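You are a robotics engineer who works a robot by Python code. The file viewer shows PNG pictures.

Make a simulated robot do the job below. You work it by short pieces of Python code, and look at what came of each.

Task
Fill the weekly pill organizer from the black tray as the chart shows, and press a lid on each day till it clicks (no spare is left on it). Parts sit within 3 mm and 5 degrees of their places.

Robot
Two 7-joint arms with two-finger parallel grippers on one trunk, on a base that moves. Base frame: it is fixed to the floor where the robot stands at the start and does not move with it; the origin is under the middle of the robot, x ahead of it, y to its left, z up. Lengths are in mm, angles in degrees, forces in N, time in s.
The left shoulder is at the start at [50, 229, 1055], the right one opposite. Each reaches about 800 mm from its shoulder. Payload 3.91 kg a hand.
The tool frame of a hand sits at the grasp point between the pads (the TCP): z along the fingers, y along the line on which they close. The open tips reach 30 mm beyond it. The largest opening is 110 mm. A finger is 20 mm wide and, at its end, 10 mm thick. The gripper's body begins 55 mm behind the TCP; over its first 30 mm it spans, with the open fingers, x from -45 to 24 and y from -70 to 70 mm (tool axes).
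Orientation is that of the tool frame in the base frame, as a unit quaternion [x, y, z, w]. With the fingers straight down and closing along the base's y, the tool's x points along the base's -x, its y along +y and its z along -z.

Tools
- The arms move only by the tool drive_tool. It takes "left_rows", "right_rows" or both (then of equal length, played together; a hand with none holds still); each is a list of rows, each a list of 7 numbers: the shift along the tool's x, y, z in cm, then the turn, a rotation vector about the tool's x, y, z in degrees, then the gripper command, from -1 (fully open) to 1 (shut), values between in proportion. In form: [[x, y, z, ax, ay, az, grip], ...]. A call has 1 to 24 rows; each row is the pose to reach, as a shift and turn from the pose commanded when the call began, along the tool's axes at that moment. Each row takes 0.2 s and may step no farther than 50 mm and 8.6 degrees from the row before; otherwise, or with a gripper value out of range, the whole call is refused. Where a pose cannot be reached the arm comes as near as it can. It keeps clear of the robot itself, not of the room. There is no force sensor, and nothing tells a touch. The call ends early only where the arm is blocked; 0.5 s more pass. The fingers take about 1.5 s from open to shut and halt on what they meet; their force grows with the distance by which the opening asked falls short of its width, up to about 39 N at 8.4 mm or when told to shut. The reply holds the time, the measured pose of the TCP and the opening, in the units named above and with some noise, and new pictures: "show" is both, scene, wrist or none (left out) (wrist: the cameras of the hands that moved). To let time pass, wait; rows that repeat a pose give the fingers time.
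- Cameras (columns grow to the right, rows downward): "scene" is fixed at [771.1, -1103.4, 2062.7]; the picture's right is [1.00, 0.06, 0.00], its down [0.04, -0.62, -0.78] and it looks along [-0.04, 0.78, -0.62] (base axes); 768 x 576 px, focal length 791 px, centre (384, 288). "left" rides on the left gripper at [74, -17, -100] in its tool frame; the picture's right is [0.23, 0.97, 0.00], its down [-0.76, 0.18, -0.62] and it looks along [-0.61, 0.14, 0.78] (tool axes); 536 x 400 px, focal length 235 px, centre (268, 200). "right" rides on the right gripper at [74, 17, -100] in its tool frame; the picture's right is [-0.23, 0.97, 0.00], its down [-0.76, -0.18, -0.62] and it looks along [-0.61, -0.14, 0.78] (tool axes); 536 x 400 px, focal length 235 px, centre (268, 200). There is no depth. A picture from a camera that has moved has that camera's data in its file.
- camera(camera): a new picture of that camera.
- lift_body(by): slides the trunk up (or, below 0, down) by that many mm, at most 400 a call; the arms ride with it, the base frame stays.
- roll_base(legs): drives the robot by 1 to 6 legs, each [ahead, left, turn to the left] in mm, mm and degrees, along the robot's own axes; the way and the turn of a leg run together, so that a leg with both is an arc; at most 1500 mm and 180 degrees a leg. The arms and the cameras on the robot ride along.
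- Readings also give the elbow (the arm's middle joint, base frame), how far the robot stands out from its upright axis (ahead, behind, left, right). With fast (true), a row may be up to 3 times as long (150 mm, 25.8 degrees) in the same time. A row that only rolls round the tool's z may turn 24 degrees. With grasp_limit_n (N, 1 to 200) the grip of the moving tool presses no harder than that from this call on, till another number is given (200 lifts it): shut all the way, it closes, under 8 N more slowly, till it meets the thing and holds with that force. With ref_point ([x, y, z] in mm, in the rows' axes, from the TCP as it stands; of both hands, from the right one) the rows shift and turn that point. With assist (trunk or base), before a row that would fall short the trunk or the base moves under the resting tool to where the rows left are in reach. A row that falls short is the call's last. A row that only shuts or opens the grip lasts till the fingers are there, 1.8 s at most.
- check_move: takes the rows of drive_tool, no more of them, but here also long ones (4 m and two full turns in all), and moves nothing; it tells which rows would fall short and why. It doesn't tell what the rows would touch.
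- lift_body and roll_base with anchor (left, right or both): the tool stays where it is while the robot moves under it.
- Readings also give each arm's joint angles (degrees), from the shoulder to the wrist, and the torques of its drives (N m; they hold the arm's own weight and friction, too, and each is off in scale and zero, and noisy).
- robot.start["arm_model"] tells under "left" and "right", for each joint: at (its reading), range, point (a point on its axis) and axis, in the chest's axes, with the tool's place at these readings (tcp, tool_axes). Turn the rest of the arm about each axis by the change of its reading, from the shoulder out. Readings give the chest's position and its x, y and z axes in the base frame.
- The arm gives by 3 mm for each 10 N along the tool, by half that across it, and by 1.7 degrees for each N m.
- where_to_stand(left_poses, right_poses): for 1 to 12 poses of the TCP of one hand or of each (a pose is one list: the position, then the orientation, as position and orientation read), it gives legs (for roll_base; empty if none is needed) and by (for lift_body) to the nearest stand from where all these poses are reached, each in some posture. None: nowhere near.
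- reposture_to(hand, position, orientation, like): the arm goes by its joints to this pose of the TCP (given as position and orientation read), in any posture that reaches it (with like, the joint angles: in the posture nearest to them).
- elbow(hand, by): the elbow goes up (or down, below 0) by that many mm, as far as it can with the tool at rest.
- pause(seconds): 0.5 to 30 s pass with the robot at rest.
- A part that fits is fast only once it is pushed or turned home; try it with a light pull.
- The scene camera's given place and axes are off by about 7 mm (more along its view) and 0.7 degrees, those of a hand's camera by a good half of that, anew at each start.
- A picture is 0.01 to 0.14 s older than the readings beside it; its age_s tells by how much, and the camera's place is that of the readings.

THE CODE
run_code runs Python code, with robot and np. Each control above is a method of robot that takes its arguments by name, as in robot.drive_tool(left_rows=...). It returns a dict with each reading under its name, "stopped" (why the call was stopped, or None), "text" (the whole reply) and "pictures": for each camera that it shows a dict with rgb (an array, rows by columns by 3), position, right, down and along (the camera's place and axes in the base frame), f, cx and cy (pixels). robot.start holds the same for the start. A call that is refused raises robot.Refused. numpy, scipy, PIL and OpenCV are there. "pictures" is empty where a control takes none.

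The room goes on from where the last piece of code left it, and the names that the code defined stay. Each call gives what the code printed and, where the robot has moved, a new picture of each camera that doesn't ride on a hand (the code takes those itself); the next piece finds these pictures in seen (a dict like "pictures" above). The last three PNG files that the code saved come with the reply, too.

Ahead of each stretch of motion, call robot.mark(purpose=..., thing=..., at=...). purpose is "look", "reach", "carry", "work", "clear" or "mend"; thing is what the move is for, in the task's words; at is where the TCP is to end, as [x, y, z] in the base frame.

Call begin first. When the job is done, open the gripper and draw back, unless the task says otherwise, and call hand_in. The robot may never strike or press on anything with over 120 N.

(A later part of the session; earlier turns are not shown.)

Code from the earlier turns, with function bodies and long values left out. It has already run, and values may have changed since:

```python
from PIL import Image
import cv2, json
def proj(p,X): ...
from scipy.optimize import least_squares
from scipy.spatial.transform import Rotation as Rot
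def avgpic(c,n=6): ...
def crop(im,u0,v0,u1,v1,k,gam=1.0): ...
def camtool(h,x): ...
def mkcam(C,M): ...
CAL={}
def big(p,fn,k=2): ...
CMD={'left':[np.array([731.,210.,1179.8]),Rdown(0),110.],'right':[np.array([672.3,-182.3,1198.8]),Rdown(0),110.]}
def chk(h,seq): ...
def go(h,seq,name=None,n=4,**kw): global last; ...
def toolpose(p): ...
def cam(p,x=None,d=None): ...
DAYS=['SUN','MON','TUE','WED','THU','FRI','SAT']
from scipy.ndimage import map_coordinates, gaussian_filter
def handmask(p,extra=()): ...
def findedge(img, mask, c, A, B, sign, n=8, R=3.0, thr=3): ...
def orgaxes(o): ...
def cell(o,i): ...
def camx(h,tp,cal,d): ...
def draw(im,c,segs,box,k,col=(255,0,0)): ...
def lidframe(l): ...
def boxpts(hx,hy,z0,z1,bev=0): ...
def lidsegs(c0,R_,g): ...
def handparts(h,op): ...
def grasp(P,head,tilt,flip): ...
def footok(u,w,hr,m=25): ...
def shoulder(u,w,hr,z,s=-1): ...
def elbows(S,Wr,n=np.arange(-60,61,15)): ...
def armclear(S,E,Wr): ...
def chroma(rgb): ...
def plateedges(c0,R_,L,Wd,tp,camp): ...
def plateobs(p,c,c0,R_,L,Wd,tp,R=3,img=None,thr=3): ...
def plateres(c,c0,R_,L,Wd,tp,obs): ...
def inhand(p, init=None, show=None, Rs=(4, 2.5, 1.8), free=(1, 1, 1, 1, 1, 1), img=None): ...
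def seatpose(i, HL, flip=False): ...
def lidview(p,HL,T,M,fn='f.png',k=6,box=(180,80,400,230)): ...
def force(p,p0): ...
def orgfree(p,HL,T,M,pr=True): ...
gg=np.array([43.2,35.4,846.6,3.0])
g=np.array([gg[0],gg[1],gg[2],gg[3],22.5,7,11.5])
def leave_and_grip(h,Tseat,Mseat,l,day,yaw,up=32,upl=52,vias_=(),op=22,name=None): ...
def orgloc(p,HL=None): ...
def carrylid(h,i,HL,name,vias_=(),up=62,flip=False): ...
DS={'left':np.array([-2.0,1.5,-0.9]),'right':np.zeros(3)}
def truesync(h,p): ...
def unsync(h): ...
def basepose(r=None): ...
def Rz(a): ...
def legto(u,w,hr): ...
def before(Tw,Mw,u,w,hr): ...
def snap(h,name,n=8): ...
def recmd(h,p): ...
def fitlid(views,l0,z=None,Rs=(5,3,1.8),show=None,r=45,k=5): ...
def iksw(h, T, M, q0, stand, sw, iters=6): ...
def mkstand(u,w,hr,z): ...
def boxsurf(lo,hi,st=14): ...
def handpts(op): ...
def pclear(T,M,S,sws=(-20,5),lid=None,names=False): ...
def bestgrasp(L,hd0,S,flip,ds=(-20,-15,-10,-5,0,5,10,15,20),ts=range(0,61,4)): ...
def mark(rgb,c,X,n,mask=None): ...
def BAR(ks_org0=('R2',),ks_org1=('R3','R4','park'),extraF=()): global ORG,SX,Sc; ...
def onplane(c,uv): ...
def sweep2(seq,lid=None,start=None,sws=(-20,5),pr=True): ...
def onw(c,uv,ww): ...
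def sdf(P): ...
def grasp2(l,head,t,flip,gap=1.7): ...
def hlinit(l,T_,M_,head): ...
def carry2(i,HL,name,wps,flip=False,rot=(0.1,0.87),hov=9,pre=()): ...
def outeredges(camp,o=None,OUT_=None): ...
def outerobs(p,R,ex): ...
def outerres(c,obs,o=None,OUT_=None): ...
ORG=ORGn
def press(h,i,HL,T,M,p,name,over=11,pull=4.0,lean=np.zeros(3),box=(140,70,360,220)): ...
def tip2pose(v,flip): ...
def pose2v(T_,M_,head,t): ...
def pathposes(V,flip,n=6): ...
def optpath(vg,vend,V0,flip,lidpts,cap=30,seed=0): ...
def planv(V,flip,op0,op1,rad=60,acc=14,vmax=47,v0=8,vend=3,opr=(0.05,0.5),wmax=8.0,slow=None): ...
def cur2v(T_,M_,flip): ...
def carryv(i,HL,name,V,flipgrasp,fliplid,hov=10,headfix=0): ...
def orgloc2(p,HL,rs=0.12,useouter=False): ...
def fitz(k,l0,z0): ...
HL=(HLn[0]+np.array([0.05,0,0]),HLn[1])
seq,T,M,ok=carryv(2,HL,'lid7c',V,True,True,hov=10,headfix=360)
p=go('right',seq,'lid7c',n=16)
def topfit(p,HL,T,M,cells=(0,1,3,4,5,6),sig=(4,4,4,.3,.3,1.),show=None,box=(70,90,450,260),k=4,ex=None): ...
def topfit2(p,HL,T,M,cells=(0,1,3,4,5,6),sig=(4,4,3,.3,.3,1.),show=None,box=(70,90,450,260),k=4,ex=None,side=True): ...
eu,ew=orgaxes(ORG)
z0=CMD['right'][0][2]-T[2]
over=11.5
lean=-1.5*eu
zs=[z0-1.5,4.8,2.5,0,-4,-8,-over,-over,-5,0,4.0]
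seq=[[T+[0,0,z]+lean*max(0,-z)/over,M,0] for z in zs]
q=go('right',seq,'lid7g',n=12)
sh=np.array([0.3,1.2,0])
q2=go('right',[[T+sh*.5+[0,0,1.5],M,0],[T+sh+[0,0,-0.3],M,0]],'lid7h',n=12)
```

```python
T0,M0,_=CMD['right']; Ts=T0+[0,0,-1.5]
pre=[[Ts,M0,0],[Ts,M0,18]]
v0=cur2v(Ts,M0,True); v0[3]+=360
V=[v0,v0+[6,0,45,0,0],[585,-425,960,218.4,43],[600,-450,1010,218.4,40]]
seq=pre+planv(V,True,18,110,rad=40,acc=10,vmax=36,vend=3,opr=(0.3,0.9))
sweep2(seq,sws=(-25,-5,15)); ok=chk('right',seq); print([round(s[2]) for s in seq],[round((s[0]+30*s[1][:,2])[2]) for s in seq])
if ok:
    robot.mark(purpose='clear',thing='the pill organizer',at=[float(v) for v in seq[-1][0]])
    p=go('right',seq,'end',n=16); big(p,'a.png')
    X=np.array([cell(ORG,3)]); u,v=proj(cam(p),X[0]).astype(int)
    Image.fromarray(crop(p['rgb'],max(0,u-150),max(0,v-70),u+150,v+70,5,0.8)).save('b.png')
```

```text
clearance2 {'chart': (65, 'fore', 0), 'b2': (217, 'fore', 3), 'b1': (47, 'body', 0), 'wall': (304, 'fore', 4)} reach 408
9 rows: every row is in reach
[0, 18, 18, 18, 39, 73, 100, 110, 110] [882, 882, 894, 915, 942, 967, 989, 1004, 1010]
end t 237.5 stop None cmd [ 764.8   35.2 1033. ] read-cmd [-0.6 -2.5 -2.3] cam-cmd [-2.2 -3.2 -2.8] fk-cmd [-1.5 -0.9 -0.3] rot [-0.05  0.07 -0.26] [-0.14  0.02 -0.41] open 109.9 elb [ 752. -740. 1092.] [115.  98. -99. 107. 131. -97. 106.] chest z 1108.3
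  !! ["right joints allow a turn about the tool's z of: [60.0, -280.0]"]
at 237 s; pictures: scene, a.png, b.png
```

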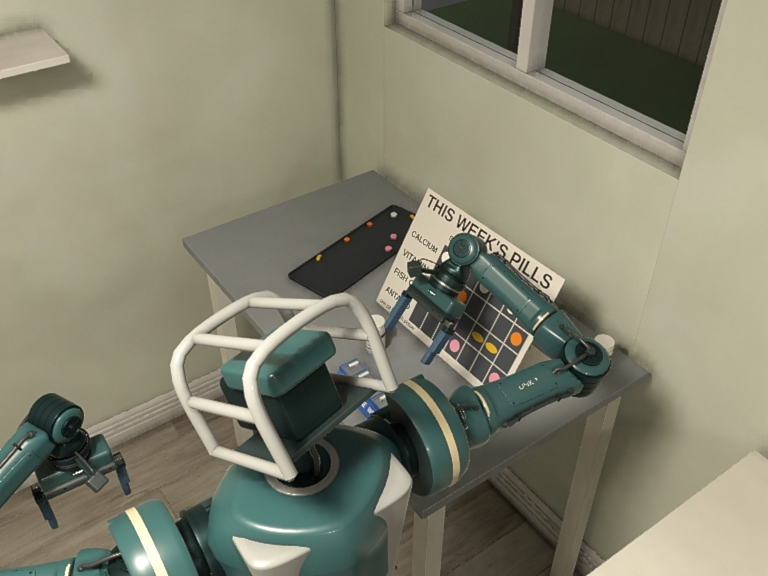

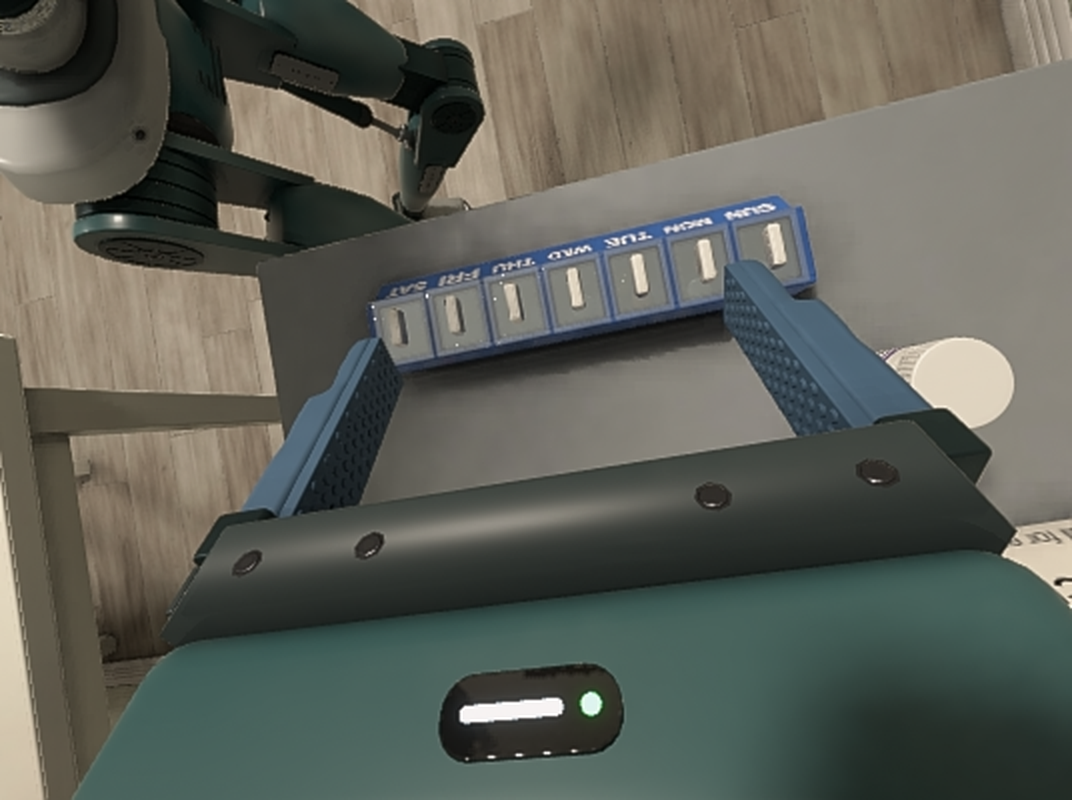

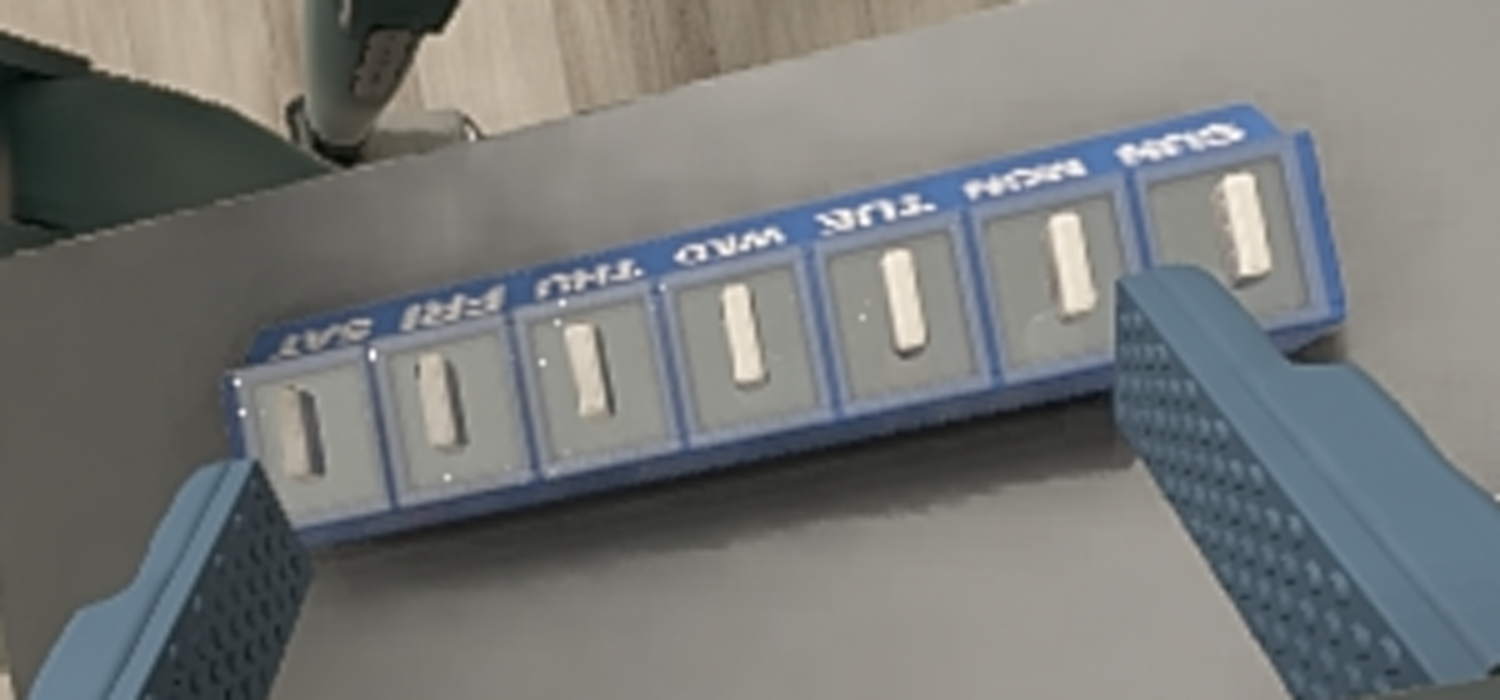

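```python
d=topfit2(p,HL,T,M,cells=range(7),sig=(6,6,6,2,2,2),ex=[],show='b.png',box=(170,80,430,200),k=5)
c=cam(p); a=p['rgb'].astype(float); br=gaussian_filter(a[...,0],0.3); m=handmask(p,[]); eu,ew=orgaxes(ORG)
for i in range(7):
    ct=cell(ORG,i)+[0,0,14.5]; P=[]
    for sg in(-1,1):
        o=findedge(br,m,c,ct+sg*3.2*ew-9*eu,ct+sg*3.2*ew+9*eu,-sg*ew,n=8,R=1.6,thr=8)
        for t,uv,nn in o:
            X=ct+sg*3.2*ew+(18*t-9)*eu; e=(uv-proj(c,X))@nn/((proj(c,X+ew)-proj(c,X))@nn); P.append((18*t-9,e,sg))
    P=np.array(P); A=np.c_[np.ones(len(P)),P[:,0],P[:,2]]; x=np.linalg.lstsq(A,P[:,1],rcond=None)[0]
    print(DAYS[i],'side offset mm',x[0].round(2),'yaw deg',np.degrees(x[1]).round(1),len(P))
print('organizer shift vs model',(-d[:3]).round(1))
s0=robot.start['pictures']['scene']['rgb']; s1=avgpic('scene',6)['rgb']
Image.fromarray(np.hstack([crop(s0,170,150,670,470,1.5),crop(s1,170,150,670,470,1.5)])).save('a.png')
```

```text
d [ 0.63  2.25  4.28  0.21 -0.09 -0.11] size [ 0.57 -0.1 ] n 141 med 0.28 lid-seat (u,w,z) [ 51.58 -46.66 129.03] rot u,w,z [ 0.07 -5.1  -0.45] z by reading 125.9
SUN side offset mm -0.01 yaw deg 0.3 13
MON side offset mm -0.06 yaw deg -0.8 16
TUE side offset mm 0.02 yaw deg -0.3 16
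WED side offset mm -0.03 yaw deg 0.4 16
THU side offset mm 0.04 yaw deg 2.1 16
FRI side offset mm -0.04 yaw deg -1.0 16
SAT side offset mm 0.09 yaw deg -1.1 10
organizer shift vs model [-0.6 -2.3 -4.3]
at 237 s; pictures: b.png, a.png
```

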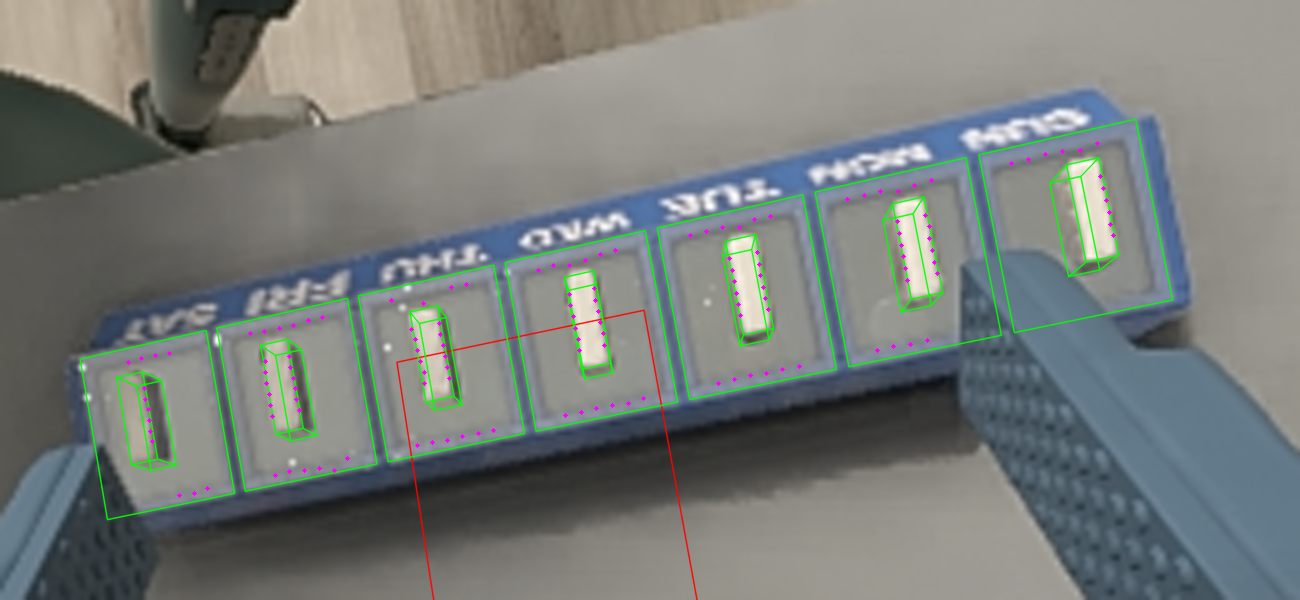

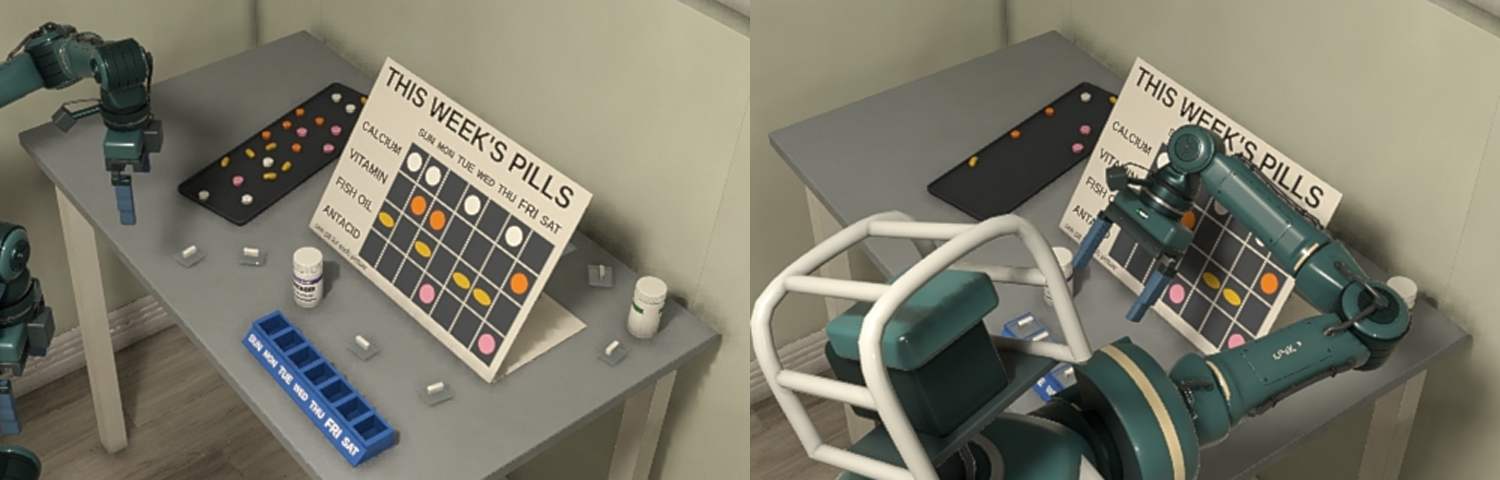

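Request:
hand_in()

```text
Handed in.
```

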